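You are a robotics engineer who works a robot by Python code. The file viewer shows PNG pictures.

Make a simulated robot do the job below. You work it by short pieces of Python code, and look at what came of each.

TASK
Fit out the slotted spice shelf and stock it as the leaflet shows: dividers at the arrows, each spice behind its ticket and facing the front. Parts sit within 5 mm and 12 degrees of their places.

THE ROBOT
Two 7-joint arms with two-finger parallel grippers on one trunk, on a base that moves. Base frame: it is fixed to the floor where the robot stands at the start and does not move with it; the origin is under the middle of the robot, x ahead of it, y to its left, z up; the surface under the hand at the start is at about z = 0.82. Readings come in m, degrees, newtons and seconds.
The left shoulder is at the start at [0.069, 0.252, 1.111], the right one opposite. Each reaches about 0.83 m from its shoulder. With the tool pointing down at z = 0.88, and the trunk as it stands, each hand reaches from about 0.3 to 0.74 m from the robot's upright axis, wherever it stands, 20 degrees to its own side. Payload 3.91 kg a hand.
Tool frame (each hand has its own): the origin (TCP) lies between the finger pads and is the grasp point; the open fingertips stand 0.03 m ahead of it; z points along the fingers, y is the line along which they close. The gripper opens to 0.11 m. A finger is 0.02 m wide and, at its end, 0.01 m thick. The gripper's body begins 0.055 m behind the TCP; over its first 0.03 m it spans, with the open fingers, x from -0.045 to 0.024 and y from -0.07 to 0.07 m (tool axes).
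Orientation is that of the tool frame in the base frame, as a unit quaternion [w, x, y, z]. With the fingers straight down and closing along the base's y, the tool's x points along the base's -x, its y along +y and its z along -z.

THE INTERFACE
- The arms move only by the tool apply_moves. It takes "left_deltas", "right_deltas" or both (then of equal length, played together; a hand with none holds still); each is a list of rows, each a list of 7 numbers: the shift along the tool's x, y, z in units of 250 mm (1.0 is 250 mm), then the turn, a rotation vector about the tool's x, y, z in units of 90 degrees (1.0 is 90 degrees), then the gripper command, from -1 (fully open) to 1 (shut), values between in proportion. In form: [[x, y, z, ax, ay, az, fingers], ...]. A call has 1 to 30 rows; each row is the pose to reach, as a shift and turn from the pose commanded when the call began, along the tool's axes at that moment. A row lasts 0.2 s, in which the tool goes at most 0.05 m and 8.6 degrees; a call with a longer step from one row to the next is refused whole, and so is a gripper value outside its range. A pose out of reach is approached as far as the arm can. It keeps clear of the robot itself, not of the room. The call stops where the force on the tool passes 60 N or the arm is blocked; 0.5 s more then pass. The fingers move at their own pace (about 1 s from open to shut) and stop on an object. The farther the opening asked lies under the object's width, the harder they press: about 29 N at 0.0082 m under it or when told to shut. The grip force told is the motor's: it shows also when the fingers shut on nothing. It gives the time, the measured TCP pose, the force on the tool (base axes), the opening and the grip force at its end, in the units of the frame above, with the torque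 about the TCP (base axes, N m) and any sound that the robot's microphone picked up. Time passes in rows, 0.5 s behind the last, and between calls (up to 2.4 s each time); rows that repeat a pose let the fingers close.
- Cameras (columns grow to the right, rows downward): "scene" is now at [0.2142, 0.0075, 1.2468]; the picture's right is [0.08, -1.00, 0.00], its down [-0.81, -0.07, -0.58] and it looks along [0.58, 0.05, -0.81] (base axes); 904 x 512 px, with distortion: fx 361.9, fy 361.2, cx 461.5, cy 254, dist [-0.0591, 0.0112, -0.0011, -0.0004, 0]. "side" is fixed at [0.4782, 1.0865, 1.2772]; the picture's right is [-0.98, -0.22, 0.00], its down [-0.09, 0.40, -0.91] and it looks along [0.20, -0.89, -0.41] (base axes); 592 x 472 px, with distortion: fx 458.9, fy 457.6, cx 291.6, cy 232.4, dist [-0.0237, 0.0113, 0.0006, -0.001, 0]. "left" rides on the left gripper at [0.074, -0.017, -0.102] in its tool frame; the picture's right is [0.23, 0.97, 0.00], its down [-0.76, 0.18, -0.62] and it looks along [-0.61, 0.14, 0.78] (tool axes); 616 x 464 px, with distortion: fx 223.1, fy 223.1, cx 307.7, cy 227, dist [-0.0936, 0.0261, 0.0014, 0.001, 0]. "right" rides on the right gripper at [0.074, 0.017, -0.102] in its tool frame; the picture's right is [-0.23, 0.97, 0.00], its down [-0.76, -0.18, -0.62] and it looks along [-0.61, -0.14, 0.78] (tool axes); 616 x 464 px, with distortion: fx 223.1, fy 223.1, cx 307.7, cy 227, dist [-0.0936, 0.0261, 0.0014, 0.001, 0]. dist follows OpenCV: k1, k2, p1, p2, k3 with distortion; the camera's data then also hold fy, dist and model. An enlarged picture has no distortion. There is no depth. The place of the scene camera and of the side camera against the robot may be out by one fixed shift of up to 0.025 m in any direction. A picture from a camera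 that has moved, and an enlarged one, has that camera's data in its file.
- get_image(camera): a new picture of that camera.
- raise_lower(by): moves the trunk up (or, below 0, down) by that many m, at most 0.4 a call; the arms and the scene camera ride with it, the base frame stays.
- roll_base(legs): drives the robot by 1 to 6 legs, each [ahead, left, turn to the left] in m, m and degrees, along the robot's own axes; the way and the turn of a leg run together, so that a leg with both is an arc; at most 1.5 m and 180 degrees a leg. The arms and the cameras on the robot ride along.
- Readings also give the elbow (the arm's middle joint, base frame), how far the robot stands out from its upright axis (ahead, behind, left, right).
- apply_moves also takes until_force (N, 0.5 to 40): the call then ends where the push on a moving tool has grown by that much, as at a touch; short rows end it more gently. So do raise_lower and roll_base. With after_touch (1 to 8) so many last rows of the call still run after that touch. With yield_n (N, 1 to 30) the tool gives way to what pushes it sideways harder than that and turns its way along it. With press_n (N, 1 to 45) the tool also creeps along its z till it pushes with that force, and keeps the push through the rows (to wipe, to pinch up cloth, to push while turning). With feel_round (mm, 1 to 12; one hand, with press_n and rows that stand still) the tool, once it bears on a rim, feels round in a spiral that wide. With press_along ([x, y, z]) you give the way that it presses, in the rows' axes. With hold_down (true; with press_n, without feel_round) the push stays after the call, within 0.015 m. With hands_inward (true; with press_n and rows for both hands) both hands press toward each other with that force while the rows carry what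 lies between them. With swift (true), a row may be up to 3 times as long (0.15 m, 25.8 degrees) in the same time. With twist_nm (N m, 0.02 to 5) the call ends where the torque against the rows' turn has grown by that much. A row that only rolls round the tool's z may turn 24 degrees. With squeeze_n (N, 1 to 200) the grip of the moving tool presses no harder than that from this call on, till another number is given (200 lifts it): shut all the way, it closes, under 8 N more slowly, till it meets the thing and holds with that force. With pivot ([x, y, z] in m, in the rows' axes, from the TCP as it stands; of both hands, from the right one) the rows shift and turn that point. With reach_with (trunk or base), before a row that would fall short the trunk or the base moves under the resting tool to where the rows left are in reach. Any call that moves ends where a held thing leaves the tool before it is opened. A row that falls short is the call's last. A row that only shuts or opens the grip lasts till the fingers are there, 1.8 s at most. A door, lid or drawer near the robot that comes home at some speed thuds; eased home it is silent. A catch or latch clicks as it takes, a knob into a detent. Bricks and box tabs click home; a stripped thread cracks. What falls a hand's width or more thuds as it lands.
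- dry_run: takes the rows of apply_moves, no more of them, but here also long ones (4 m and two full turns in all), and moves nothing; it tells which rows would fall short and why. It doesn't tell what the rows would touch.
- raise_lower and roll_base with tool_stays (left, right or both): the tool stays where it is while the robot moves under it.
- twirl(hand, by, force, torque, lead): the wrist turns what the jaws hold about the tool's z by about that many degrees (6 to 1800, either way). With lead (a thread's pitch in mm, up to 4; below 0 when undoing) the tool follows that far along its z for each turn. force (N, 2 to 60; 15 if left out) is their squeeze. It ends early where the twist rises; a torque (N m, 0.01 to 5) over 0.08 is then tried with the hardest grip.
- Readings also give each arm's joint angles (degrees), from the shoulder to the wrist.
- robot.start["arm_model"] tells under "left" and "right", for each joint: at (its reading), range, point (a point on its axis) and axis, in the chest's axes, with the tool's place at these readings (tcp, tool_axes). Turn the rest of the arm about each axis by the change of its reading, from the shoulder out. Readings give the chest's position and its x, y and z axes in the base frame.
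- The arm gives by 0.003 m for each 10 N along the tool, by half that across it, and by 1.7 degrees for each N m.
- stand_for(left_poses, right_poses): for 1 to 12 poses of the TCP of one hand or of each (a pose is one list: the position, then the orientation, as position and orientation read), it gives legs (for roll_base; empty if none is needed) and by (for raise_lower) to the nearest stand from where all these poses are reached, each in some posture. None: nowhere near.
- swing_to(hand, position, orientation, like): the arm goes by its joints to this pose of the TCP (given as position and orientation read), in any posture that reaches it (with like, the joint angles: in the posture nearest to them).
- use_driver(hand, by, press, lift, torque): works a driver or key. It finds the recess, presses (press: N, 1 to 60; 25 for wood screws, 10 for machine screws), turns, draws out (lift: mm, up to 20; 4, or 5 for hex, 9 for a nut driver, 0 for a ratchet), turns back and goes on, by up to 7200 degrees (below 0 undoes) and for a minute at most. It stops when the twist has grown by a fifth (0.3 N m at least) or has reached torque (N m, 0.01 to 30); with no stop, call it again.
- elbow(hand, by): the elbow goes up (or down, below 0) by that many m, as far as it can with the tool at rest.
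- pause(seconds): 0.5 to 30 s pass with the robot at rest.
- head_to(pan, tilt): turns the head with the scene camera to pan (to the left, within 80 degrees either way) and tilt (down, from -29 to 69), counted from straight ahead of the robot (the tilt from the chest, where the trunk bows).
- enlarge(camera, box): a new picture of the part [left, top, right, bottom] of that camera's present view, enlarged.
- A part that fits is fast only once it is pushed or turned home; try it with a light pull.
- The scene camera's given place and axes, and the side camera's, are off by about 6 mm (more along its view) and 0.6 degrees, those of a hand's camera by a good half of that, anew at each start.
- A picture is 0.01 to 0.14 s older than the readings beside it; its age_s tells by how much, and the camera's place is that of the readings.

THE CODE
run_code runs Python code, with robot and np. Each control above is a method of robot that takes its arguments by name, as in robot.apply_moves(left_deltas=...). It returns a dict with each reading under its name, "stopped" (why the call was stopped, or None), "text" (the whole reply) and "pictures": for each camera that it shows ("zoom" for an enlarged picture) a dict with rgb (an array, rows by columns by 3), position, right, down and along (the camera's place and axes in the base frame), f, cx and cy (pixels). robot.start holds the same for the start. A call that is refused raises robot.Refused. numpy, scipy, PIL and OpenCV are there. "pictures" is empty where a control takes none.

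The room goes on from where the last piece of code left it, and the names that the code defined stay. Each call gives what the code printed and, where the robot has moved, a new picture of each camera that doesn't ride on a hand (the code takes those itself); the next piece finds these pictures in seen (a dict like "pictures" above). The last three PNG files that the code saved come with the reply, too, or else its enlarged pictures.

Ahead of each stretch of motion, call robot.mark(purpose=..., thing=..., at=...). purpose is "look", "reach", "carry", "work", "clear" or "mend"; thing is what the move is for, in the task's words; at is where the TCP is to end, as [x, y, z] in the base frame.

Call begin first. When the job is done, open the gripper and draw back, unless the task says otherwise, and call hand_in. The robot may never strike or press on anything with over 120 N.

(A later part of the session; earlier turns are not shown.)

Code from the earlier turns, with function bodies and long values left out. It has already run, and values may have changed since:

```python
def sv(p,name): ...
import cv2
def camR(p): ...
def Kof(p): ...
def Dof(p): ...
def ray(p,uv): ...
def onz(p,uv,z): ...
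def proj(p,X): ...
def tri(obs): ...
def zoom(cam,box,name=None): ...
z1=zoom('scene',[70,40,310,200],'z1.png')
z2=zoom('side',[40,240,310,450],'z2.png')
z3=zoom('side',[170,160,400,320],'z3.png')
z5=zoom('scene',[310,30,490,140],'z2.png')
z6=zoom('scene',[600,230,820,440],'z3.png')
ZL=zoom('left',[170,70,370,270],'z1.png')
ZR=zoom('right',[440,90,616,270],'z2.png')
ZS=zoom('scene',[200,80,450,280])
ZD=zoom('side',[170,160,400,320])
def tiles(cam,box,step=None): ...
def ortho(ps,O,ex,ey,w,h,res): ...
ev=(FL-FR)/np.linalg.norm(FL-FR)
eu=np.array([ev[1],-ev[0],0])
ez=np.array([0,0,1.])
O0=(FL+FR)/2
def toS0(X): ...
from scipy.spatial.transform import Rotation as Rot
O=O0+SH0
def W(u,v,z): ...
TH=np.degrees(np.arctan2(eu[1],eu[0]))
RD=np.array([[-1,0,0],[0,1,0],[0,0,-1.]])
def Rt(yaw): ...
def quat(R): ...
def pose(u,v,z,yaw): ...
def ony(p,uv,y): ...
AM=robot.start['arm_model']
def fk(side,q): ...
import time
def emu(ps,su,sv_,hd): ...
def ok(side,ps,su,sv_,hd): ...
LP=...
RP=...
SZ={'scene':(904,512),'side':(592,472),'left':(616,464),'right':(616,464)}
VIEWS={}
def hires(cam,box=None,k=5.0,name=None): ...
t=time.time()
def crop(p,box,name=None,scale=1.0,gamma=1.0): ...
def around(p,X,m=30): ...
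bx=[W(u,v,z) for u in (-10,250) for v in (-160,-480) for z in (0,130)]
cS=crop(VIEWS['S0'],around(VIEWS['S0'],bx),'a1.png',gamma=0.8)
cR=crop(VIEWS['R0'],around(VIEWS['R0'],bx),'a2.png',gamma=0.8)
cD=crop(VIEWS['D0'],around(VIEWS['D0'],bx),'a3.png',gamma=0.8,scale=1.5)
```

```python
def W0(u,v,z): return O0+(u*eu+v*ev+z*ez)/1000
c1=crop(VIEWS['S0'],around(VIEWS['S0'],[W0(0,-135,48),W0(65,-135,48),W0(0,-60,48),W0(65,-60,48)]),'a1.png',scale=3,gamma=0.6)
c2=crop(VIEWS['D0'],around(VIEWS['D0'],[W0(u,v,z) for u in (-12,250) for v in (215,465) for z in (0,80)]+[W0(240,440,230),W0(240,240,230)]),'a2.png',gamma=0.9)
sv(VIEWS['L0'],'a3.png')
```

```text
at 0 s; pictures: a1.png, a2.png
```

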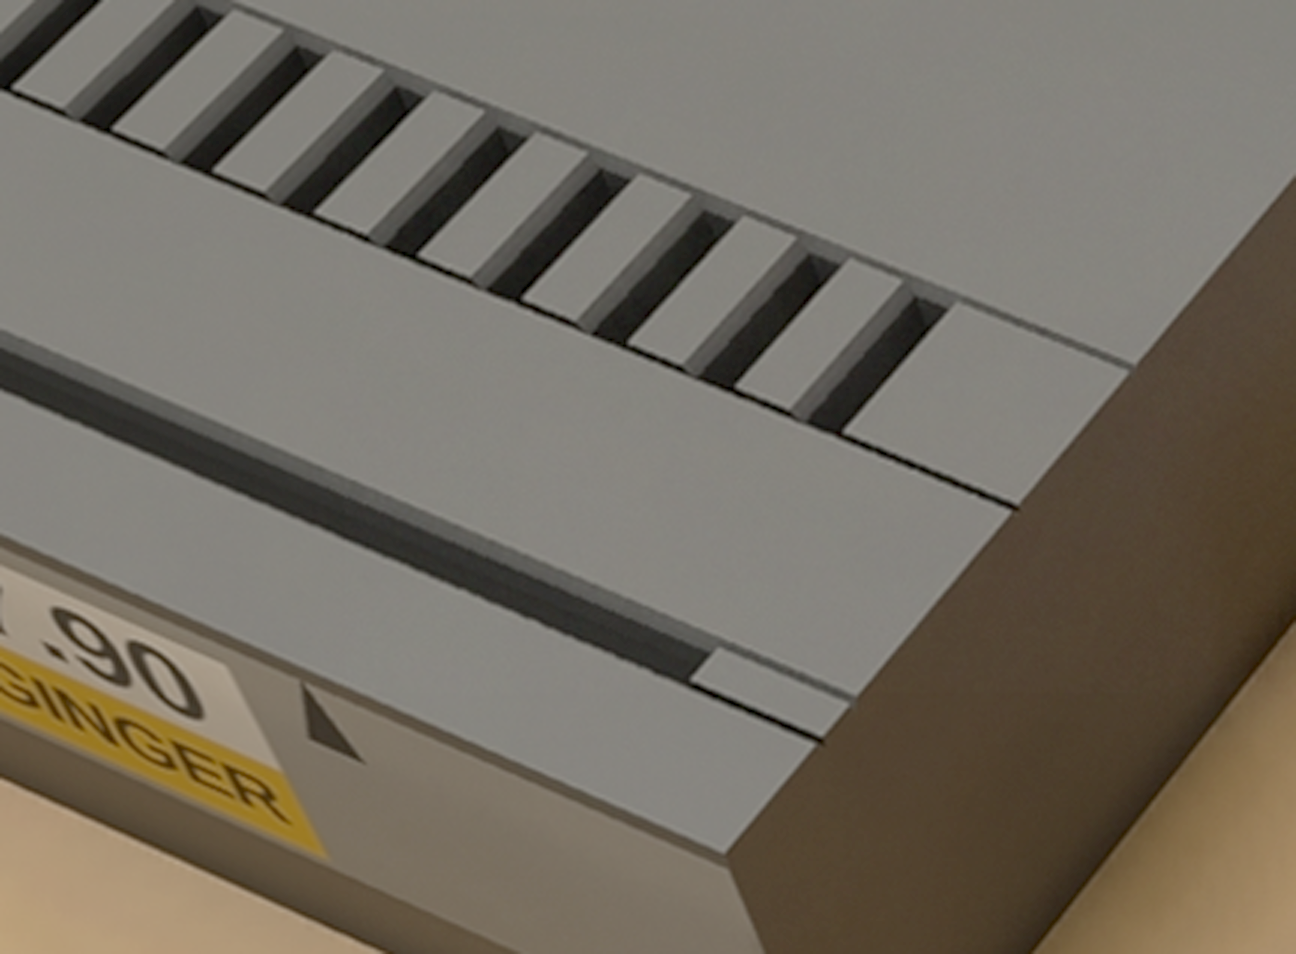

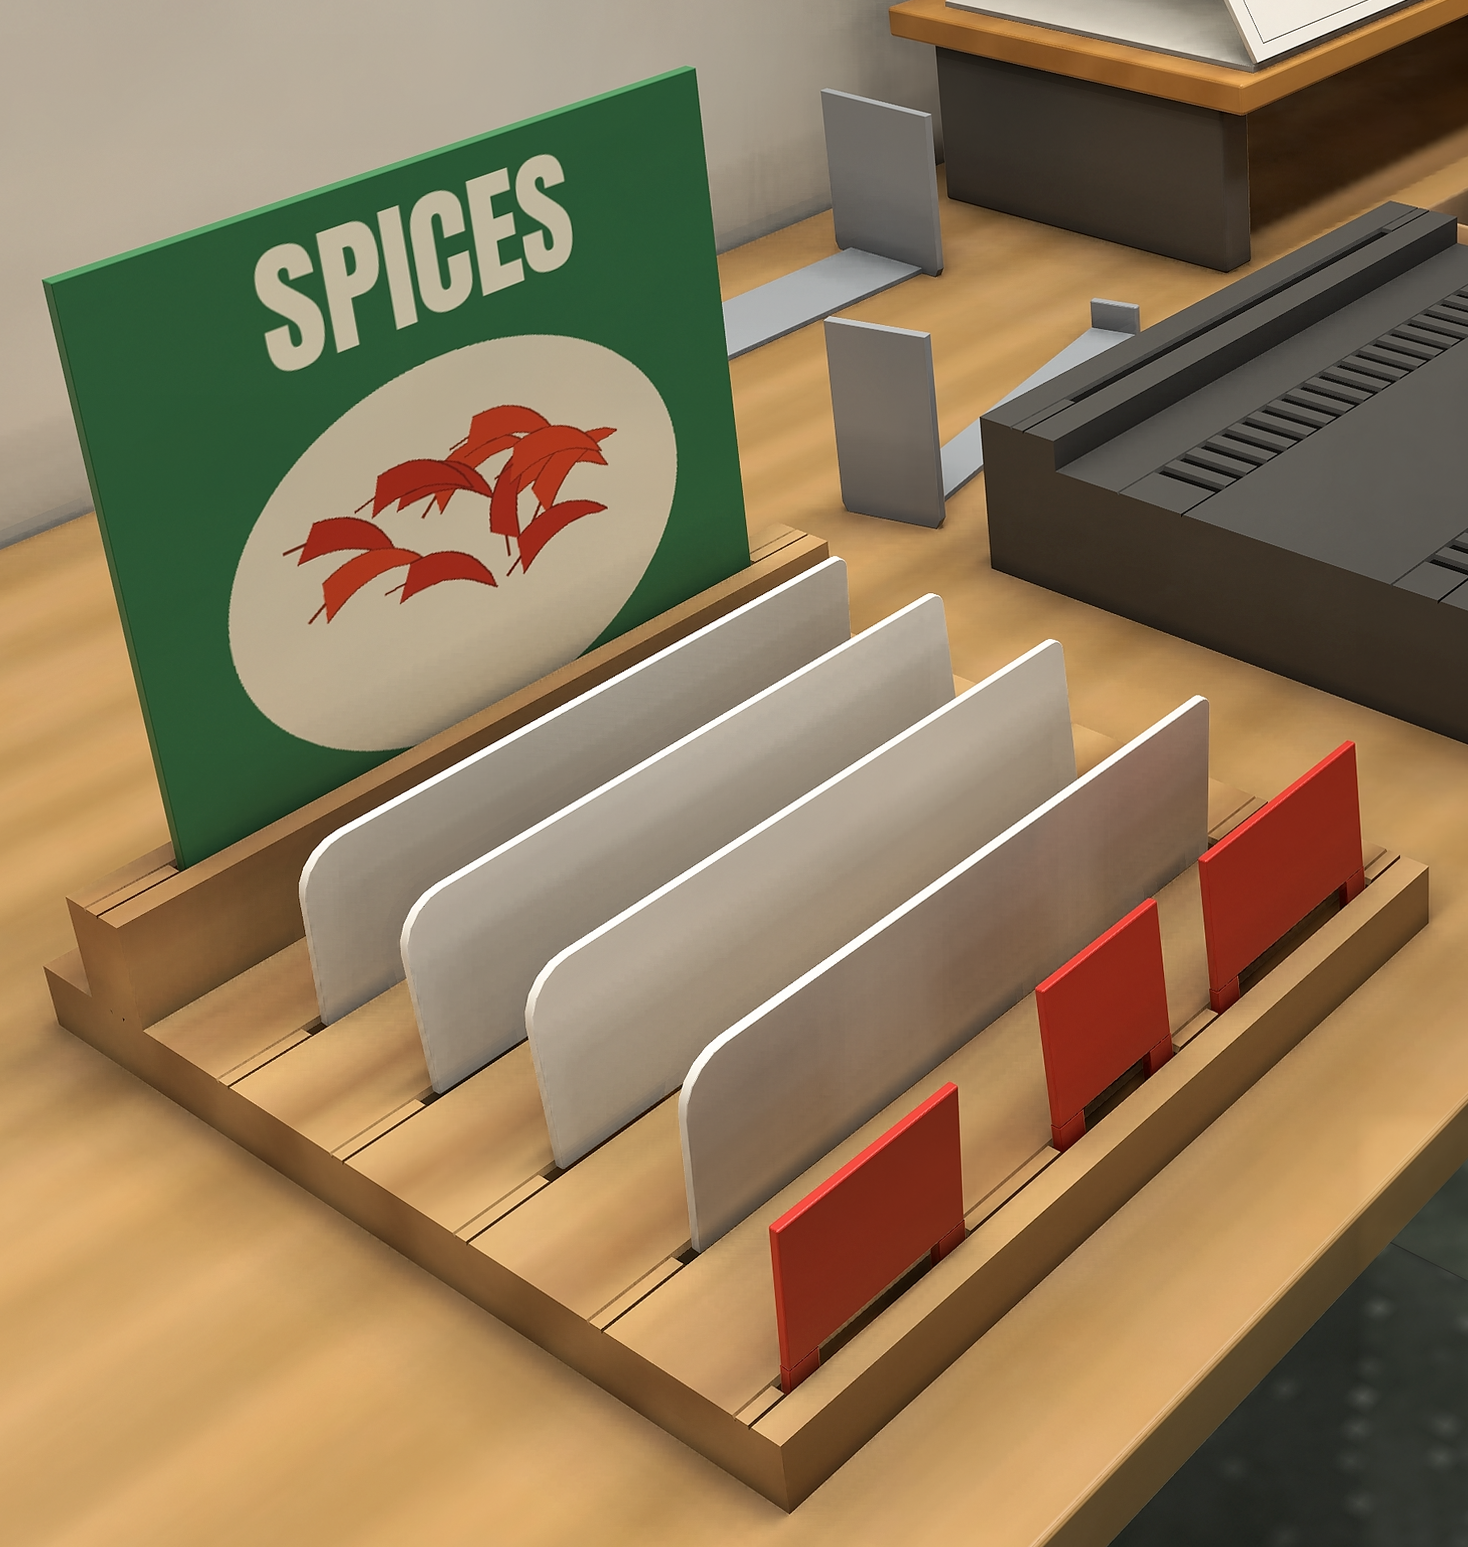

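```python
from scipy.optimize import least_squares
from scipy import ndimage
BW=np.array([eu,ev,ez])            # rows: work axes in base
def toW(X): return (np.array(X,float)-O)@BW.T*1000
def frW(x): return O+np.array(x,float)@BW/1000
def Rz(d): 
    c,s=np.cos(np.radians(d)),np.sin(np.radians(d)); return np.array([[c,-s,0],[s,c,0],[0,0,1.]])
def Rx(d):
    c,s=np.cos(np.radians(d)),np.sin(np.radians(d)); return np.array([[1,0,0],[0,c,-s],[0,s,c]])
def Ry(d):
    c,s=np.cos(np.radians(d)),np.sin(np.radians(d)); return np.array([[c,0,s],[0,1,0],[-s,0,c]])
def Rv(v): return cv2.Rodrigues(np.radians(np.array(v,float)))[0]
PR={};PRI={}
def addp(k,v,s): PR[k]=np.atleast_1d(np.array(v,float)); PRI[k]=(PR[k].copy(),np.broadcast_to(np.array(s,float),PR[k].shape).copy())
for c in ('scene','side'): addp('c_'+c,[0]*6,[3,3,5,.4,.4,.4])
for c in ('left','right'): addp('c_'+c,[0]*6,[2,2,3,.25,.25,.25])
addp('shift',[0,0,0],15); addp('z0',0,5)
def camW(p,pr=None):
    pr=pr or PR; c=p['cam']
    R=BW@camR(p).T; U,_,Vt=np.linalg.svd(R); R=U@Vt; C=toW(p['position'])
    d=pr['c_'+c]; C=C+R@d[:3]; R=R@Rv(d[3:])
    if c in('scene','side'): C=C+pr['shift']
    k='v_'+p.get('name','')
    if k in pr: C=C+pr[k][:3]; R=Rv(pr[k][3:])@R
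    return R,C
def pj(p,X,pr=None,RC=None):
    R,C=RC or camW(p,pr); c=(np.array(X,float).reshape(-1,3)-C)@R
    return c[:,:2]/c[:,2:]*p['f']+[p['cx'],p['cy']]
def rayW(p,uv):
    R,C=camW(p); uv=np.array(uv,float).reshape(-1,2)
    d=np.c_[(uv-[p['cx'],p['cy']])/p['f'],np.ones(len(uv))]@R.T; return C,d/np.linalg.norm(d,axis=1,keepdims=True)
def onpl(p,uv,n,d0):
    C,d=rayW(p,uv); n=np.array(n,float); return C+d*((d0-C@n)/(d@n))[:,None]
def triW(obs):
    A=np.zeros((3,3));b=np.zeros(3)
    for p,uv in obs:
        o,d=rayW(p,uv);d=d[0];M=np.eye(3)-np.outer(d,d);A+=M;b+=M@o
    X=np.linalg.solve(A,b); return X,[np.round(pj(p,X)[0]-np.array(uv),1) for p,uv in obs]
def reg(name,p):
    p['name']=name; VIEWS[name]=p
    if 'v_'+name not in PR: addp('v_'+name,[0]*6,[.001]*6 if p['cam']=='side' else [.3,.3,.3,.05,.05,.05])
for k,p in VIEWS.items(): reg(k,p)
for c,n in ((cS,'S0'),(cR,'R0'),(cD,'D0'),(c2,'D0'),(ZS,'S0'),(ZD,'D0'),(ZL,'L0'),(ZR,'R0'),(z1,'S0'),(z2,'D0'),(z3,'D0'),(z5,'S0'),(z6,'S0')): c['name']=n;c['cam']=VIEWS[n]['cam']
# objects: function pr -> list of cuboids (R, centre, half)
OBJ={}
addp('dR',[40,50,85],10);addp('dY',[52,50,110],10);addp('dB',[62,50,135],10);addp('trayz',2,2)
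def mkbox(n):
    def f(pr):
        w,d,h=pr['d'+n[0]];u,v,y=pr[n]   # yaw 0: front faces -u
        return [(Rz(y),np.array([u,v,pr['z0'][0]+pr['trayz'][0]+h/2]),np.array([d,w,h])/2)]
    OBJ[n]=f
init={'R1':(60,-220,90),'R2':(50,-330,90),'R3':(220,-430,-90),'Y1':(50,-410,90),'Y2':(150,-430,-90),'Y3':(200,-340,-90),'B1':(130,-240,-90),'B2':(210,-240,-90),'B3':(130,-320,160)}
for n,v in init.items(): addp(n,v,[200,200,60]); mkbox(n)
addp('shelf',[0,0,0],[20,20,3]); addp('dS',[260,237,48,205,60],10)  # width depth deckH raisedStart raisedH
def shelf(pr):
    w,d,h,ar,hr=pr['dS'];u,v,y=pr['shelf'];R=Rz(y);o=np.array([u,v,pr['z0'][0]])
    return [(R,o+R@[d/2,0,h/2],np.array([d,w,h])/2),(R,o+R@[(ar+d)/2,0,(h+hr)/2],np.array([d-ar,w,hr-h])/2)]
OBJ['shelf']=shelf
def corner(n,code,pr,i=0):
    R,c,h=OBJ[n](pr)[i]
    want=np.array([{'F':-1,'B':1}[code[0]],{'L':1,'R':-1}[code[1]],0.])
    R0=Rz(init[n][2]) if n in init else np.eye(3)
    s=np.sign(R0.T@want); s[2]=-1 if code.endswith('b') else 1
    return c+R@(s*h)
PTS=[]
def ap(p,n,i=0,**kw):
    for k,uv in kw.items(): PTS.append((p,n,k,i,np.array(uv,float)))
ap(cS,'R1',FL=(222,615),FR=(395,690),BR=(481,583),BL=(315,512),FLb=(270,836),FRb=(416,907),BRb=(490,802))
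ap(cS,'R2',FL=(622,815),FR=(826,897),BR=(892,767),BL=(694,691),FLb=(609,1021),FRb=(782,1093))
ap(cS,'R3',BL=(1306,372),BR=(1500,416),FL=(1286,472),FR=(1489,518))
ap(cS,'Y1',FL=(978,959),FR=(1227,1033),BR=(1263,828),BL=(1029,762),FLb=(892,1169),FRb=(1090,1243))
ap(cS,'Y2',FL=(1258,638),FR=(1487,672),BR=(1473,511),BL=(1262,479),FRb=(1317,926))
ap(cS,'Y3',BR=(1134,328),FR=(1076,451),FRb=(988,723))
ap(cS,'B1',FL=(442,351),FR=(642,401),BR=(714,243),BL=(524,203),FRb=(621,765))
ap(cS,'B2',FL=(601,182),FR=(782,236),BR=(867,108),BL=(693,60))
ap(cS,'B3',FL=(708,403),FR=(903,544),BR=(1051,435),BL=(855,307),BRb=(937,798))
ap(cR,'Y1',FR=(212,214),FL=(390,223),BL=(374,407),BR=(217,400),FRb=(242,160),FLb=(375,166))
ap(cR,'R2',FR=(488,267),FL=(641,293),BL=(600,417),BR=(456,397),FRb=(456,210),FLb=(576,231))
ap(cR,'R1',FR=(815,355),FL=(950,386),BL=(879,496),FRb=(718,282),BRb=(675,376))
ap(cR,'Y2',FR=(105,561),FL=(243,551),BL=(262,670),BR=(133,678),FRb=(150,442),FLb=(260,434))
ap(cR,'R3',BR=(128,758),BL=(241,762)); ap(cR,'Y3',FR=(375,661),BR=(351,759),BL=(464,773),FRb=(365,530))
ap(cR,'B3',FR=(498,526),FL=(640,609),BL=(543,710),BR=(406,640),FRb=(447,381),BRb=(387,467))
ap(cR,'B1',FR=(687,598),BR=(643,738),BL=(778,740),FRb=(588,435)); ap(cR,'B2',FR=(595,752),FL=(719,769))
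ap(cD,'B2',BL=(197,190),FL=(369,221),FR=(449,182),BR=(283,153)); ap(cD,'B1',BL=(396,240),FL=(595,269),FR=(648,221),BR=(457,197))
ap(cD,'B3',BL=(538,171),FL=(647,212),FR=(792,179),BR=(681,141)); ap(cD,'R1',BL=(606,460),FL=(733,490),FR=(814,441),BR=(692,414))
ap(cD,'R2',BL=(803,364),FL=(923,389),FR=(988,344),BR=(870,321)); ap(cD,'Y1',BL=(896,252),FL=(1058,277),FR=(1103,233),BR=(944,211))
ap(ZS,'shelf',FR=(524,434),FRb=(543,483),FL=(166,275),FLb=(210,331)); ap(ZS,'shelf',1,BL=(426,54),BR=(742,154))
ap(ZD,'shelf',FR=(552,227),FL=(391,363),FLb=(390,425),BLb=(128,329)); ap(ZD,'shelf',1,BL=(124,259),BR=(316,159))
ap(c2,'shelf',1,FL=(1054,443),FLb=(1056,471),BL=(979,417)); ap(c2,'shelf',BLb=(991,568))
ap(ZL,'shelf',FR=(204,80),FRb=(221,70),FL=(471,265),FLb=(466,244)); ap(ZL,'shelf',1,BL=(339,422))
ap(cR,'shelf',FR=(1097,243),FRb=(1013,216))
def solve(resf,keys,loss='soft_l1',verbose=True,max_nfev=30):
    x0=np.concatenate([PR[k] for k in keys]); sl={};i=0
    for k in keys: sl[k]=slice(i,i+len(PR[k])); i+=len(PR[k])
    m=np.concatenate([PRI[k][0] for k in keys]); s=np.concatenate([PRI[k][1] for k in keys])
    def f(x):
        pr=dict(PR); pr.update({k:x[sl[k]] for k in keys})
        r=resf(pr)
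        if loss=='cauchy': r=np.sign(r)*np.sqrt(np.log1p((r/1.5)**2))*1.5
        else: r=np.sign(r)*np.sqrt(2*(np.sqrt(1+r*r)-1))
        return np.r_[r,(x-m)/s]
    def jac(x):
        f0=f(x);J=np.empty((len(f0),len(x)))
        for i in range(len(x)):
            y=x.copy();y[i]+=1e-4;J[:,i]=(f(y)-f0)/1e-4
        return J
    r=least_squares(f,x0,jac=jac,method='lm',max_nfev=max_nfev,x_scale='jac')
    for k in keys: PR[k]=r.x[sl[k]].copy()
    sd=np.sqrt(np.diag(np.linalg.inv(r.jac.T@r.jac)))
    if verbose:
        for k in keys:
            if not k.startswith('v_') or verbose>1: print(k,np.round(PR[k],2),'+-',np.round(sd[sl[k]],2))
    return r
def respts(pr):
    cc={}
    out=[]
    for p,n,k,i,uv in PTS:
        if p['name'] not in cc: cc[p['name']]=camW(p,pr)
        out.append((pj(p,corner(n,k,pr,i),RC=cc[p['name']])[0]-uv)/1.5)
    return np.concatenate(out)
t=time.time(); r=solve(respts,list(PR.keys())); print(time.time()-t,np.std(respts(PR))*1.5)
```

```text
c_scene [ 0.93  0.9   0.92 -0.22  0.19  0.38] +- [2.79 2.49 3.35 0.11 0.12 0.13]
c_side [-0.43 -0.61 -1.43 -0.02  0.05  0.35] +- [2.64 2.56 4.12 0.11 0.14 0.1 ]
c_left [-0.03 -0.69 -5.75  0.1  -0.06  0.07] +- [1.74 1.7  2.28 0.2  0.21 0.2 ]
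c_right [ 1.32  0.38  5.71  0.04  0.13 -0.08] +- [1.74 1.66 2.22 0.11 0.13 0.13]
shift [  4.81 -15.13   0.32] +- [3.33 3.27 3.45]
z0 [1.18] +- [2.46]
dR [39.1  48.63 93.5 ] +- [0.25 0.27 0.61]
dY [ 51.43  49.4  107.95] +- [0.33 0.29 0.62]
dB [ 58.89  49.12 138.57] +- [0.31 0.28 0.74]
trayz [3.48] +- [0.76]
R1 [  59.74 -217.91   86.35] +- [1.97 1.78 0.29]
R2 [  49.32 -327.09   89.55] +- [1.97 1.75 0.29]
R3 [ 223.62 -433.52  -84.43] +- [2.34 1.95 0.49]
Y1 [  48.32 -406.38   95.48] +- [2.   1.8  0.25]
Y2 [ 159.37 -434.12  -77.18] +- [2.19 1.9  0.31]
Y3 [ 194.21 -337.26  -90.71] +- [2.24 1.83 0.43]
B1 [ 133.5  -243.01  -82.92] +- [2.07 1.79 0.29]
B2 [ 205.44 -253.55  -90.45] +- [2.2  1.83 0.32]
B3 [ 124.99 -320.86  157.6 ] +- [2.06 1.77 0.26]
shelf [ 0.75 -4.47 -0.46] +- [2.02 2.09 0.17]
dS [261.14 239.92  48.99 204.57  60.6 ] +- [1.22 1.2  0.63 1.15 0.67]
12.772829532623291 1.281288841192338
at 0 s; pictures: none, as the robot has not moved
```

```python
from scipy.spatial.transform import Slerp
for c in ('scene','side'): PRI['c_'+c][1][:]=[3.5,3.5,8,.4,.4,.4]
for c in ('left','right'): PRI['c_'+c][1][:]=[2,2,5,.25,.25,.25]
ST=dict(robot.start)
def upd(r):
    for k,v in r.items():
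        if k!='pictures': ST[k]=v
    return r
def q2R(q): return Rot.from_quat([q[1],q[2],q[3],q[0]]).as_matrix()
def cur(side): return toW(ST[side+'_position']), BW@q2R(ST[side+'_orientation'])
def RT(yaw,tilt=0,roll=0): return Rz(yaw)@RD@Ry(tilt)@Rx(roll)   # tilt>0 leans the fingers toward tool +x
def gcmd(gap): return float(np.clip(1-2*gap/110.,-1,1))
def mkrows(side,poses,base=None):
    p0,R0=base or cur(side); rows=[];prev=np.zeros(3)
    for p,R,g in poses:
        d=R0.T@(np.array(p,float)-p0)/250
        rv=Rot.from_matrix(R0.T@R).as_rotvec(); n=np.linalg.norm(rv)
        if n>1e-6:
            alt=rv/n*(n-2*np.pi)
            if np.linalg.norm(alt-prev)<np.linalg.norm(rv-prev): rv=alt
        prev=rv
        rows.append([float(x) for x in np.r_[d,np.degrees(rv)/90,g]])
    return rows
def emuW(poses,su,sv_,hd):
    x,y,h=ST['robot x, y, heading']; b=toW([x,y,0]); b[2]=0; h=h-TH
    M=Rz(h-hd); return [(M@(np.array(p,float)-[su,sv_,0])+b,M@R,g) for p,R,g in poses]
def dry(side,poses,stand=None):
    if stand is not None: poses=emuW(poses,*stand)
    r=robot.dry_run(**{side+'_deltas':mkrows(side,poses)}); return r['text']
def Pz(u,v,z,yaw,tilt=0,g=0.): return (np.array([u,v,z],float),RT(yaw,tilt),g)
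seqD=[Pz(46,335,130,90),Pz(46,335,78,90),Pz(46,335,135,90),Pz(110,-84,150,180),Pz(110,-84,105,180),Pz(110,-84,160,180),Pz(190,335,130,90),Pz(190,335,78,90),Pz(190,335,135,90),Pz(110,96,150,180),Pz(110,96,105,180)]
for stand in [(-280,-30,-15),(-300,0,0)]:
    print(stand,dry('left',seqD,stand))
```

```text
(-280, -30, -15) left hand would fall short: row 1, 2, 3, 4, 5, 6, 7 (row 1: joint 4 at its end (1 is at the shoulder); short by 0.045 m and 13.0 degrees; another posture of the arm reaches the last pose; with reach_with the robot looks for a place from which the rows are in reach)
(-300, 0, 0) left hand would fall short: row 4, 5, 6, 7 (row 4: the arm would meet the other arm; short by 0.092 m and 19.0 degrees; another posture of the arm reaches the last pose; with reach_with the robot looks for a place from which the rows are in reach)
at 0 s; pictures: scene, side
```

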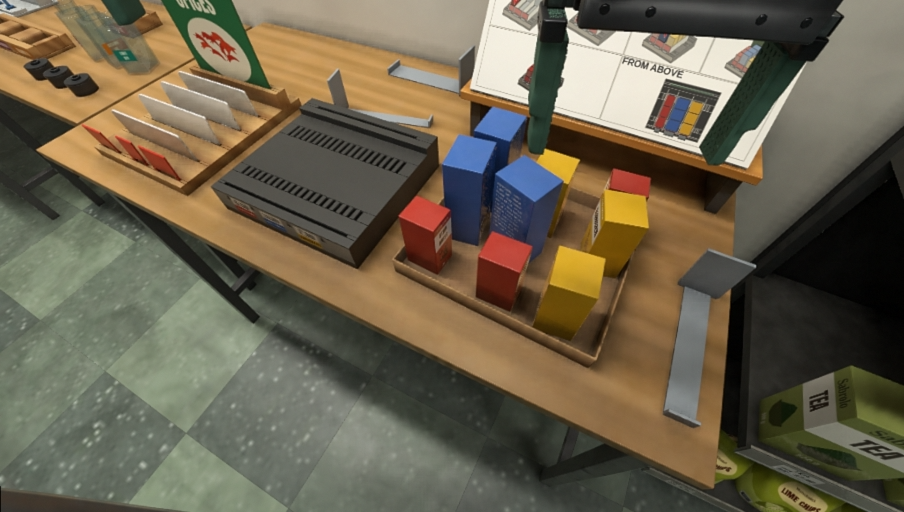

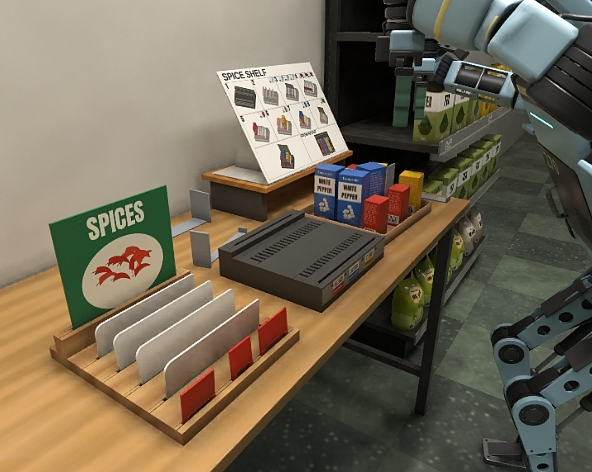

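```python
def fkf(side,q):
    m=AMn[side]; R=np.eye(3);t=np.zeros(3); pts=np.empty((7,3));axs=np.empty((7,3))
    for i in range(7):
        a=m['axis'][i];p=m['point'][i]
        pts[i]=R@p+t;axs[i]=R@a
        Ri=cv2.Rodrigues(a*np.radians(q[i]-m['at'][i]))[0]
        t=t+R@(p-Ri@p);R=R@Ri
    return R@m['tcp']+t,R@m['ta'],pts,axs
AMn={s:dict(axis=np.array(AM[s]['axis'])/np.linalg.norm(AM[s]['axis'],axis=1,keepdims=True),point=np.array(AM[s]['point']),at=np.array(AM[s]['at']),tcp=np.array(AM[s]['tcp']),ta=Rot.from_matrix(np.array(AM[s]['tool_axes']).T).as_matrix(),rng=np.array(AM[s]['range'])) for s in ('left','right')}
def chest_for(stand,dz=0,pitch=29.,x=0.0518):
    su,sv_,hd=stand; return np.array([su,sv_,0])+Rz(hd)@[x*1000,0,(1.1201+dz-O[2])*1000], Rz(hd)@Ry(pitch)
def chest_now(): return toW(ST['chest position']),BW@np.array(ST['chest axes']).T
def ik(side,p,R,ch,q0,it=80,w0=0.0):
    cp,CR=ch; pt=CR.T@(np.array(p)-cp)/1000; Rt_=CR.T@R; q=np.array(q0,float); rg=AMn[side]['rng']
    mid=rg.mean(1);hw=(rg[:,1]-rg[:,0])/2
    for k in range(it):
        x,Rc,pts,ax=fkf(side,q); e=np.r_[pt-x,0.2*cv2.Rodrigues(Rt_@Rc.T)[0].ravel()]
        J=np.r_[np.cross(ax,x-pts).T,0.2*ax.T]; Ji=J.T@np.linalg.inv(J@J.T+1e-4*np.eye(6))
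        s=(q-mid)/hw; g=-s**7*0.25*(k<it-15)
        dq=Ji@e+(np.eye(7)-Ji@J)@g; dq*=min(1,0.25/np.abs(dq).max()); q=np.clip(q+np.degrees(dq),rg[:,0],rg[:,1])
    x,Rc,pts,ax=fkf(side,q)
    return q,np.linalg.norm(pt-x)*1000,pts@CR.T*1000+cp
for q4 in (2,20,130,144):
    q=np.array(AM['left']['at']);q[3]=q4; _,_,pts,_=fkf('left',q); print(q4,np.linalg.norm(pts[5]-pts[1]))
def show(side,seq,ch,q=None):
    q=np.array(ST[side+'_joint angles']) if q is None else q
    for p,R,g in seq:
        q,e,pts=ik(side,p,R,ch,q); print('  ',p,np.round(q).astype(int),'err %.0f'%e,'elbow',np.round(pts[3]).astype(int))
seqL=[Pz(46,335,78,90),Pz(110,-84,110,180),Pz(190,335,78,90),Pz(296,120,85,192),Pz(180,72,130,90),Pz(481,-65,85,0,-25),Pz(0,426,75,90),Pz(4,266,75,90),Pz(15,-54,110,90),Pz(15,12,170,90),Pz(239,339,260,90),Pz(222,0,290,90)]
seqR=[Pz(174,-566,85,-90),Pz(180,-54,200,-90),Pz(50,-406,110,90),Pz(223,-433,230,90),Pz(45,72,220,0),Pz(45,72,220,180),Pz(45,12,290,0)]
for stand in [(-300,0,0),(-300,30,-20)]:
    print(stand); show('left',seqL,chest_for(stand)); show('right',seqR,chest_for(stand))
```

```text
2 0.6409293839313973
20 0.6406993243967563
130 0.3257175966213387
144 0.25603428982848747
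(-300, 0, 0)
   [ 46. 335.  78.] [113  81 -88 137 -94  88 -33] err 0 elbow [-147  575  282]
   [110. -84. 110.] [128   0 -97  95 -82  83  93] err 0 elbow [ 99 222 336]
   [190. 335.  78.] [119  62 -94 107 -91  86 -45] err 0 elbow [-47 531 289]
   [296. 120.  85.] [122  22 -98  75 -85  84  65] err 0 elbow [ 89 347 304]
   [180.  72. 130.] [129  25 -98 102 -81  85 -13] err 0 elbow [ 80 363 343]
   [481. -65.  85.] [ 115  -17 -100   16  -98   62 -140] err 70 elbow [ 79 129 266]
   [  0. 426.  75.] [101 101 -79 137 -93  83 -53] err 0 elbow [-262  584  306]
   [  4. 266.  75.] [113  71 -90 144 -96  88 -14] err 21 elbow [-97 558 276]
   [ 15. -54. 110.] [129   3 -96 116 -83  81  22] err 0 elbow [ 99 240 344]
   [ 15.  12. 170.] [135  15 -90 125 -75  84  19] err 0 elbow [ 85 312 382]
   [239. 339. 260.] [144  51 -99  88 -75 101 -54] err 0 elbow [-20 494 383]
   [222.   0. 290.] [145   7 -96  72 -65  96 -25] err 0 elbow [ 70 265 435]
   [ 174. -566.   85.] [110  78 -81  85  88 -89  97] err 0 elbow [-135 -572  279]
   [180. -54. 200.] [ 145   20 -105   98  113  -82  163] err 0 elbow [  64 -338  422]
   [  50. -406.  110.] [ 146   90 -115  131   91  -92  172] err 1 elbow [-202 -585  290]
   [ 223. -433.  230.] [ 170   42 -147   96  133  -61  172] err 137 elbow [ -49 -463  475]
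   [ 45.  72. 220.] [139   2 -87 104 110 -89 102] err 0 elbow [  83 -234  404]
   [ 45.  72. 220.] [ 170  -16 -133  111  164  -42  172] err 129 elbow [ -18 -137  521]
   [ 45.  12. 290.] [145  12 -81 108 118 -95  99] err 0 elbow [  66 -293  438]
(-300, 30, -20)
   [ 46. 335.  78.] [ 94 116 -78 144 -94  76 -32] err 49 elbow [-141  572  346]
   [110. -84. 110.] [128  20 -98 110 -84  83 109] err 0 elbow [181 214 335]
   [190. 335.  78.] [105  94 -81 125 -92  86 -39] err 0 elbow [-26 554 293]
   [296. 120.  85.] [121  51 -95  99 -89  86  79] err 0 elbow [151 391 295]
   [180.  72. 130.] [129  49 -96 120 -84  88   1] err 0 elbow [154 379 328]
   [481. -65.  85.] [ 118    6  -97   33 -104   69 -129] err 0 elbow [168 136 280]
   [  0. 426.  75.] [ 94 138 -87 144 -92  67 -60] err 25 elbow [-259  543  387]
   [  4. 266.  75.] [ 83 110 -67 144 -98  75 -12] err 130 elbow [-100  568  353]
   [ 15. -54. 110.] [129  18 -96 127 -85  82  38] err 0 elbow [179 204 341]
   [ 15.  12. 170.] [135  30 -89 137 -74  86  36] err 0 elbow [173 277 374]
code19:21: RuntimeWarning: divide by zero encountered in scalar divide
  dq=Ji@e+(np.eye(7)-Ji@J)@g; dq*=min(1,0.25/np.abs(dq).max()); q=np.clip(q+np.degrees(dq),rg[:,0],rg[:,1])
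   [239. 339. 260.] [139  82 -84 107 -79 114 -42] err 0 elbow [ 29 524 320]
   [222.   0. 290.] [146  32 -95  94 -66  98  -8] err 0 elbow [153 296 425]
   [ 174. -566.   85.] [118  40 -91  54  90 -88  84] err 0 elbow [-128 -503  284]
   [180. -54. 200.] [138  -2 -97  76 110 -88 147] err 0 elbow [ -10 -297  393]
   [  50. -406.  110.] [ 170   25 -147  144  164    4  172] err 281 elbow [-163 -422  514]
   [ 223. -433.  230.] [ 170   -2 -147   84  164  -51  172] err 254 elbow [ -96 -281  532]
   [ 45.  72. 220.] [140 -13 -85  92 110 -89  86] err 0 elbow [  -7 -232  404]
   [ 45.  72. 220.] [ 170  -23 -124   98  164  -47  172] err 94 elbow [ -81 -155  510]
   [ 45.  12. 290.] [145  -3 -80  95 117 -95  81] err 0 elbow [ -27 -285  440]
at 0 s; pictures: none, as the robot has not moved
```

```python
pD=hires('side',[310,0,520,230],3); pD['name']='D0'; sv(pD,'a1.png')
pS=hires('scene',[660,100,904,512],2); pS['name']='S0'; sv(pS,'a2.png')
pR=hires('right',[0,0,230,330],2); pR['name']='R0'; sv(pR,'a3.png')
print(pD['rgb'].shape,pS['rgb'].shape,pR['rgb'].shape)
```

```text
(702, 637, 3) (894, 985, 3) (720, 678, 3)
at 0 s; pictures: a1.png, a2.png, a3.png
```

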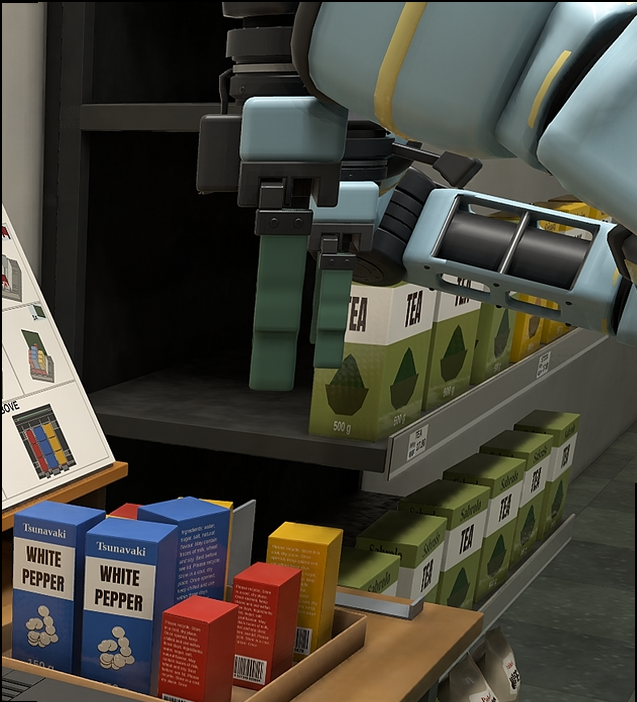

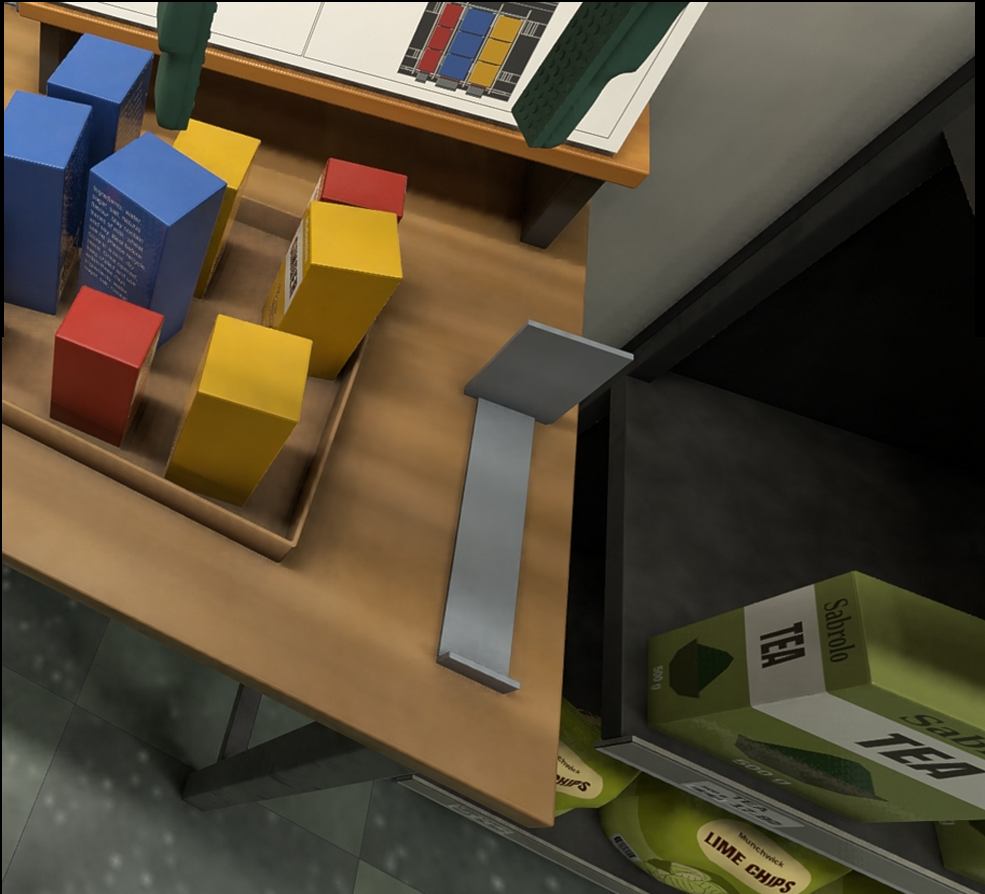

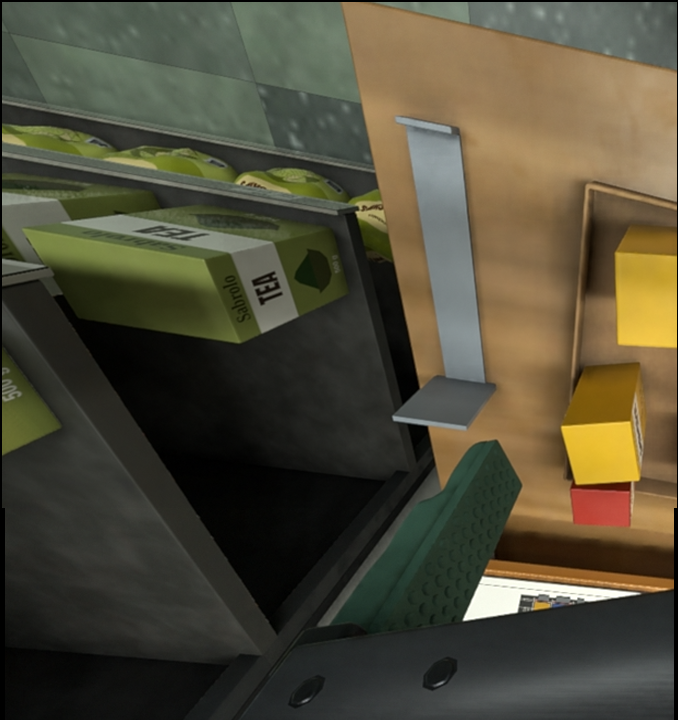

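```python
print(triW([(pD,(391,437)),(pR,(46,266))]))
print(triW([(pS,(632,739)),(pR,(355,207))]))
print(onpl(pD,[(312,372),(350,285),(410,285),(80,405),(80,105)],[0,1,0],-790))
print('elbow',toW(ST['right_elbow']),toW(ST['left_elbow']),'robot',toW([0,0,0]))
```

```text
(array([  75.4056, -726.2772,  131.1397]), [array([2.6, 0.3]), array([4.8, 5.6])])
(array([  84.9602, -775.4254, -223.7383]), [array([-16.4,  -6.8]), array([-10.6,  -2.4])])
[[ 192.1242 -790.      177.255 ]
 [ 160.2572 -790.      271.9921]
 [  96.8786 -790.      276.0001]
 [ 481.6457 -790.      108.9764]
 [ 495.0724 -790.      448.3467]]
elbow [ 103.5114 -669.0979  347.4   ] [-316.0471  103.2744  401.6   ] robot [-384.6896 -455.8578 -820.2   ]
at 0 s; pictures: none, as the robot has not moved
```

```python
stand1=(-290,-90,-20)
seqW=[Pz(110,96,170,180),Pz(296,120,170,192),Pz(296,120,85,192),Pz(296,120,210,192),Pz(180,72,210,90),Pz(180,72,130,90),Pz(180,72,210,90),Pz(481,-65,170,0,-15),Pz(481,-65,85,0,-15),Pz(481,-65,200,0,-15),Pz(180,12,210,90,-15),Pz(180,12,130,90,-15)]
seqM=[Pz(174,-566,180,-90),Pz(174,-566,85,-90),Pz(174,-566,250,-90),Pz(180,-54,250,-90),Pz(180,-54,130,-90)]
print(dry('left',seqD,stand1)); print(dry('left',seqW,stand1)); print(dry('right',seqM,stand1))
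show('left',seqD[:5]+seqW,chest_for(stand1)); show('right',seqM,chest_for(stand1))
```

```text
left hand would fall short: row 4, 5, 6, 7, 11 (row 4: joint 4 at its end (1 is at the shoulder); short by 0.377 m and 80.0 degrees; the last pose is in reach with the trunk moved by 0.05 m; with reach_with the robot looks for a place from which the rows are in reach)
left hand would fall short: row 1, 2, 3, 4, 5 (row 1: joint 6, 7 at its end (1 is at the shoulder); short by 0.16 m and 108.0 degrees; another posture of the arm reaches the last pose; with reach_with the robot looks for a place from which the rows are in reach)
right hand would fall short: row 4, 5 (row 4: the arm would meet the robot's body; short by 0.058 m and 0.0 degrees; no clear posture reaches the last pose from here; it does with the base 0.071 m ahead and 0.071 to the left; it does with the tool turned by [14.0, 5.0, 0.0] degrees about the base axes; with reach_with the robot looks for a place from which the rows are in reach)
   [ 46. 335. 130.] [100 136 -76 139 -81  80 -66] err 0 elbow [-244  431  367]
   [ 46. 335.  78.] [ 92 134 -84 139 -88  67 -64] err 0 elbow [-221  432  389]
   [ 46. 335. 135.] [100 136 -75 139 -80  81 -66] err 0 elbow [-244  430  370]
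   [110. -84. 150.] [132  41 -94 130 -79  87 108] err 0 elbow [176 217 350]
   [110. -84. 105.] [127  41 -97 130 -87  85 109] err 0 elbow [181 215 322]
   [110.  96. 170.] [128  79 -83 143 -76  98  85] err 0 elbow [ 54 395 308]
   [296. 120. 170.] [132  69 -94 104 -84  97  68] err 0 elbow [100 355 321]
   [296. 120.  85.] [118  70 -92 106 -91  88  68] err 0 elbow [ 99 357 287]
   [296. 120. 210.] [138  68 -95 102 -80 101  67] err 0 elbow [101 351 337]
   [180.  72. 210.] [137  70 -89 127 -74 101 -11] err 0 elbow [ 92 361 336]
   [180.  72. 130.] [125  72 -91 130 -85  93 -11] err 0 elbow [ 90 367 304]
   [180.  72. 210.] [137  70 -89 127 -74 101 -11] err 0 elbow [ 92 361 336]
   [481. -65. 170.] [ 127   26  -95   51  -94   83 -135] err 0 elbow [193 129 331]
   [481. -65.  85.] [ 119   27  -95   52  -98   76 -133] err 0 elbow [195 132 287]
   [481. -65. 200.] [ 130   25  -95   49  -93   85 -136] err 0 elbow [191 124 346]
   [180.  12. 210.] [ 147   49 -103  120  -71  103   -2] err 0 elbow [143 269 394]
   [180.  12. 130.] [ 136   50 -106  123  -82   97    1] err 0 elbow [156 268 353]
   [ 174. -566.  180.] [132  41 -97  78  99 -93 106] err 0 elbow [-128 -624  348]
   [ 174. -566.   85.] [120  42 -95  79  92 -86 108] err 0 elbow [-127 -630  293]
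   [ 174. -566.  250.] [140  38 -99  73 105 -99 104] err 0 elbow [-126 -612  386]
   [180. -54. 250.] [143 -22 -91  56 114 -94 149] err 0 elbow [  -2 -301  408]
   [180. -54. 130.] [128 -21 -95  64 101 -86 154] err 0 elbow [  18 -317  334]
at 0 s; pictures: scene, side
```

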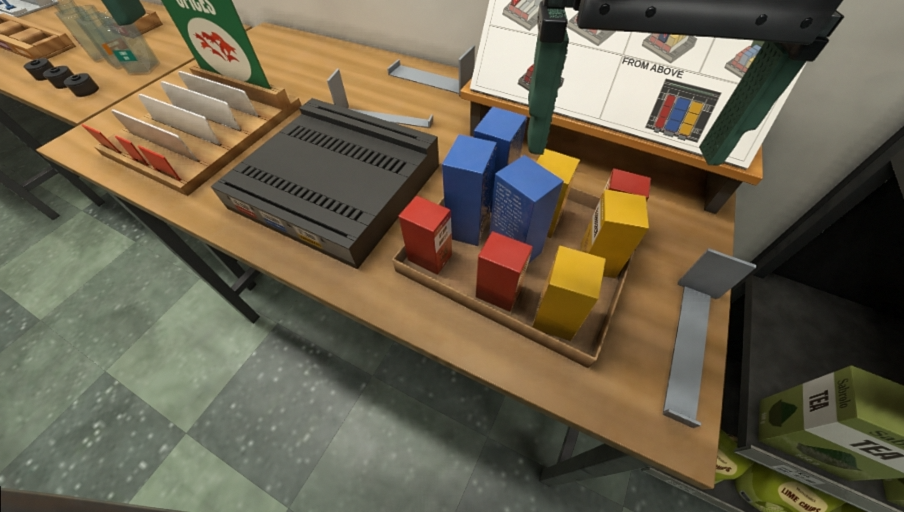

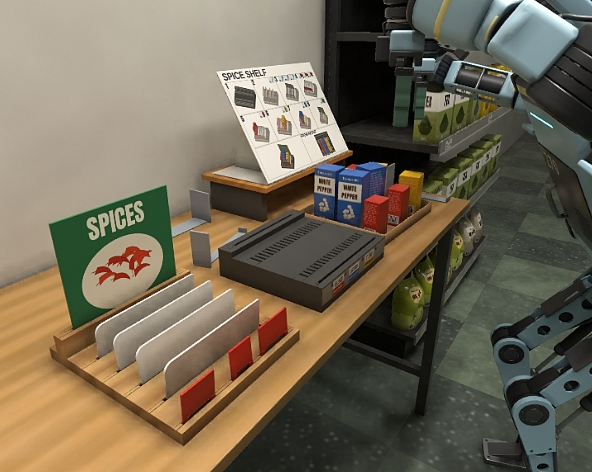

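```python
seqN=[Pz(200,200,200,90),Pz(110,96,170,180),Pz(296,120,170,192),Pz(296,120,85,192),Pz(296,120,210,192),Pz(180,72,210,90),Pz(180,72,130,90)]
seqS=[Pz(0,426,130,90),Pz(0,426,72,90),Pz(15,-54,150,90),Pz(15,-54,105,90),Pz(4,266,140,90),Pz(4,266,72,90),Pz(15,12,150,90),Pz(15,72,105,90),Pz(239,339,260,90),Pz(239,339,205,90),Pz(239,339,300,90),Pz(222,0,310,90),Pz(222,0,240,90)]
seqW=[Pz(481,-65,170,0),Pz(481,-65,85,0),Pz(481,-65,200,0),Pz(180,12,210,90),Pz(180,12,130,90)]
seqB=[Pz(60,-218,200,90),Pz(60,-218,105,90),Pz(60,-218,250,90),Pz(45,72,240,0),Pz(45,72,150,0),Pz(145,72,240,0),Pz(223,-433,220,-90),Pz(223,-433,105,-90),Pz(223,-433,260,-90),Pz(145,72,240,0),Pz(50,-406,200,90),Pz(50,-406,115,90),Pz(45,-54,260,0),Pz(133,-243,150,-90),Pz(133,-243,320,-90),Pz(45,12,310,0),Pz(45,12,200,0)]
for A in [(-340,0,0),(-340,40,5)]:
    print(A)
    for n,s,q in (('D','left',seqD),('N','left',seqN),('S','left',seqS),('M','right',seqM),('B','right',seqB)): print(' ',n,dry(s,q,A))
print(dry('left',seqW,(-260,0,-30)))
```

```text
(-340, 0, 0)
  D left hand would fall short: row 4, 5, 6, 7 (row 4: the arm would meet the other arm; short by 0.094 m and 20.0 degrees; another posture of the arm reaches the last pose; with reach_with the robot looks for a place from which the rows are in reach)
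  N every row is in reach
  S every row is in reach
  M every row is in reach
  B every row is in reach
(-340, 40, 5)
  D left hand would fall short: row 4, 5, 6, 7 (row 4: the arm would meet the other arm; short by 0.171 m and 37.0 degrees; another posture of the arm reaches the last pose; with reach_with the robot looks for a place from which the rows are in reach)
  N every row is in reach
  S left hand would fall short: row 3, 4, 12, 13 (row 3: the arm would meet the other arm; short by 0.044 m and 0.0 degrees; another posture of the arm reaches the last pose; with reach_with the robot looks for a place from which the rows are in reach)
  M every row is in reach
Traceback (most recent call last):
  File "code23", line 8, in <module>
    for n,s,q in (('D','left',seqD),('N','left',seqN),('S','left',seqS),('M','right',seqM),('B','right',seqB)): print(' ',n,dry(s,q,A))
                                                                                                                            ~~~^^^^^^^
  File "code18", line 30, in dry
    r=robot.dry_run(**{side+'_deltas':mkrows(side,poses)}); return r['text']
Refused: row 17 goes too far
at 0 s; pictures: scene, side
```

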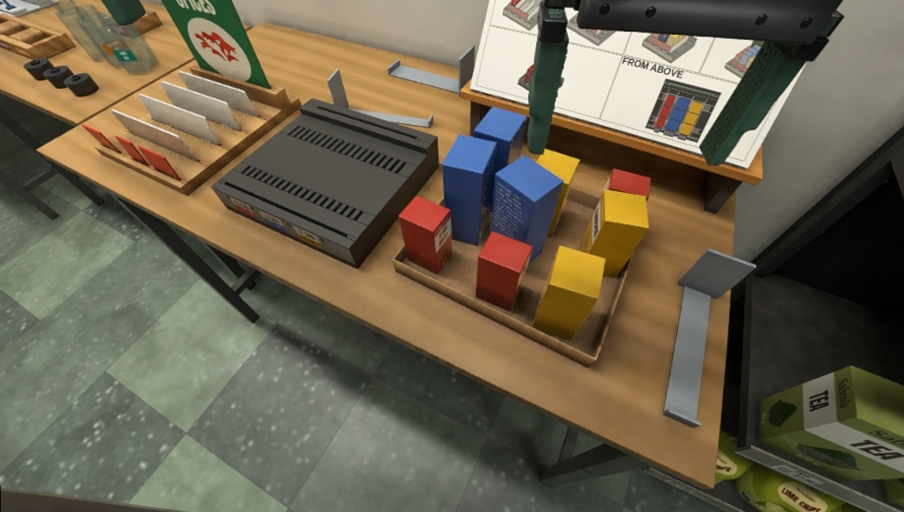

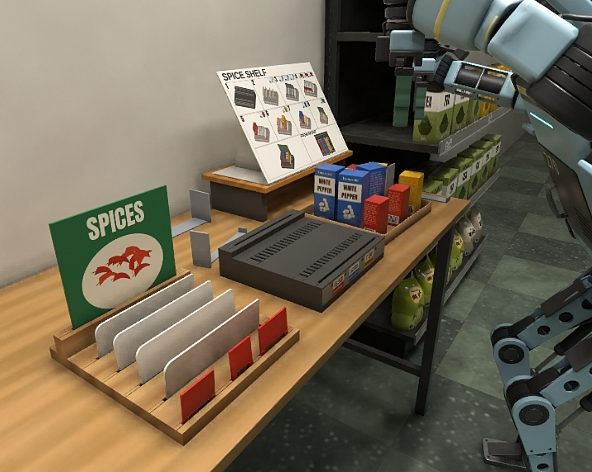

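```python
def base_now():
    x,y,h=ST['robot x, y, heading']; b=toW([x,y,0]); return b[0],b[1],h-TH
def leg_to(su,sv_,hd):
    u,v,h=base_now(); d=Rz(-h)[:2,:2]@np.array([su-u,sv_-v])/1000; th=np.radians(hd-h)
    V=np.eye(2) if abs(th)<1e-4 else np.array([[np.sin(th),-(1-np.cos(th))],[1-np.cos(th),np.sin(th)]])/th
    t=np.linalg.solve(V,d); return [float(t[0]),float(t[1]),float(hd-h)]
def stat(sides=('left','right')):
    print('t',ST['t'],'stopped',ST.get('stopped'),'base',np.round(base_now(),1))
    for s in sides:
        p,R=cur(s); yaw=np.degrees(np.arctan2(-R[1,0],-R[0,0]))
        print(s,np.round(p,1),'yaw %.2f'%yaw,'zaxis',np.round(np.degrees(R[:2,2]),2),'gap %.1f'%(ST[s+'_finger_gap']*1000),'grip',ST[s+'_grasp_force'],'F',np.round(BW@np.array(ST[s+'_ft_force']),1),'T',np.round(BW@np.array(ST[s+'_ft_torque']),2),'q',np.round(ST[s+'_joint angles']).astype(int))
A=(-340,0,0); leg=leg_to(*A); print(leg)
robot.mark(purpose='reach',thing='dividers',at=[float(x) for x in frW([126,300,352])])
r=upd(robot.roll_base(legs=[leg])); print(r['text']); stat()
```

```text
[0.13011172711824578, 0.44364738906987444, -21.363455181489666]
t: 4.3
left_position: [0.7555, 0.5213, 1.1736]
left_orientation: [-0.001, 0.185, 0.983, 0.0]
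left_ft_force: [0.0, -0.3, 0.2]
left_ft_torque: [-0.01, 0.0, 0.03]
left_finger_gap: 0.1095
left_grasp_force: 0.0
left_joint angles: [147.1, 51.4, -84.1, 95.8, -68.0, 115.2, -129.6]
left_elbow: [0.6433, 0.7697, 1.2232]
right_position: [0.5616, 0.1604, 1.1145]
right_orientation: [0.0, 0.187, 0.982, 0.0]
right_ft_force: [-1.3, 0.0, -0.2]
right_ft_torque: [0.0, -0.02, -0.03]
right_finger_gap: 0.1097
right_grasp_force: 0.0
right_joint angles: [126.9, 26.7, -64.3, 107.7, 107.1, -115.2, 86.5]
right_elbow: [0.4192, -0.0783, 1.1672]
trunk travel left (down, up): [-0.375, 0.139]
robot x, y, heading: [0.2113, 0.41, -21.3]
stands out: [0.52, 0.299, 0.565, 0.448]
chest position: [0.2589, 0.3934, 1.1201]
chest axes: [[0.8144, -0.3194, -0.4844], [0.3648, 0.9311, -0.0006], [0.4513, -0.1762, 0.8748]]
head pan, tilt: [4.7, 54.5]
t 4.3 stopped None base [-339.7    3.2    0.4]
left [125.  307.5 353.4] yaw 0.35 zaxis [-0.11 -0.02] gap 109.5 grip 0.0 F [ 0.1 -0.3  0.2] T [-0.01 -0.    0.03] q [ 147   51  -84   96  -68  115 -130]
right [ 78.  -99.5 294.3] yaw 0.10 zaxis [0. 0.] gap 109.7 grip 0.0 F [-1.2 -0.5 -0.2] T [ 0.01 -0.02 -0.03] q [ 127   27  -64  108  107 -115   86]
at 4 s; pictures: scene, side
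```

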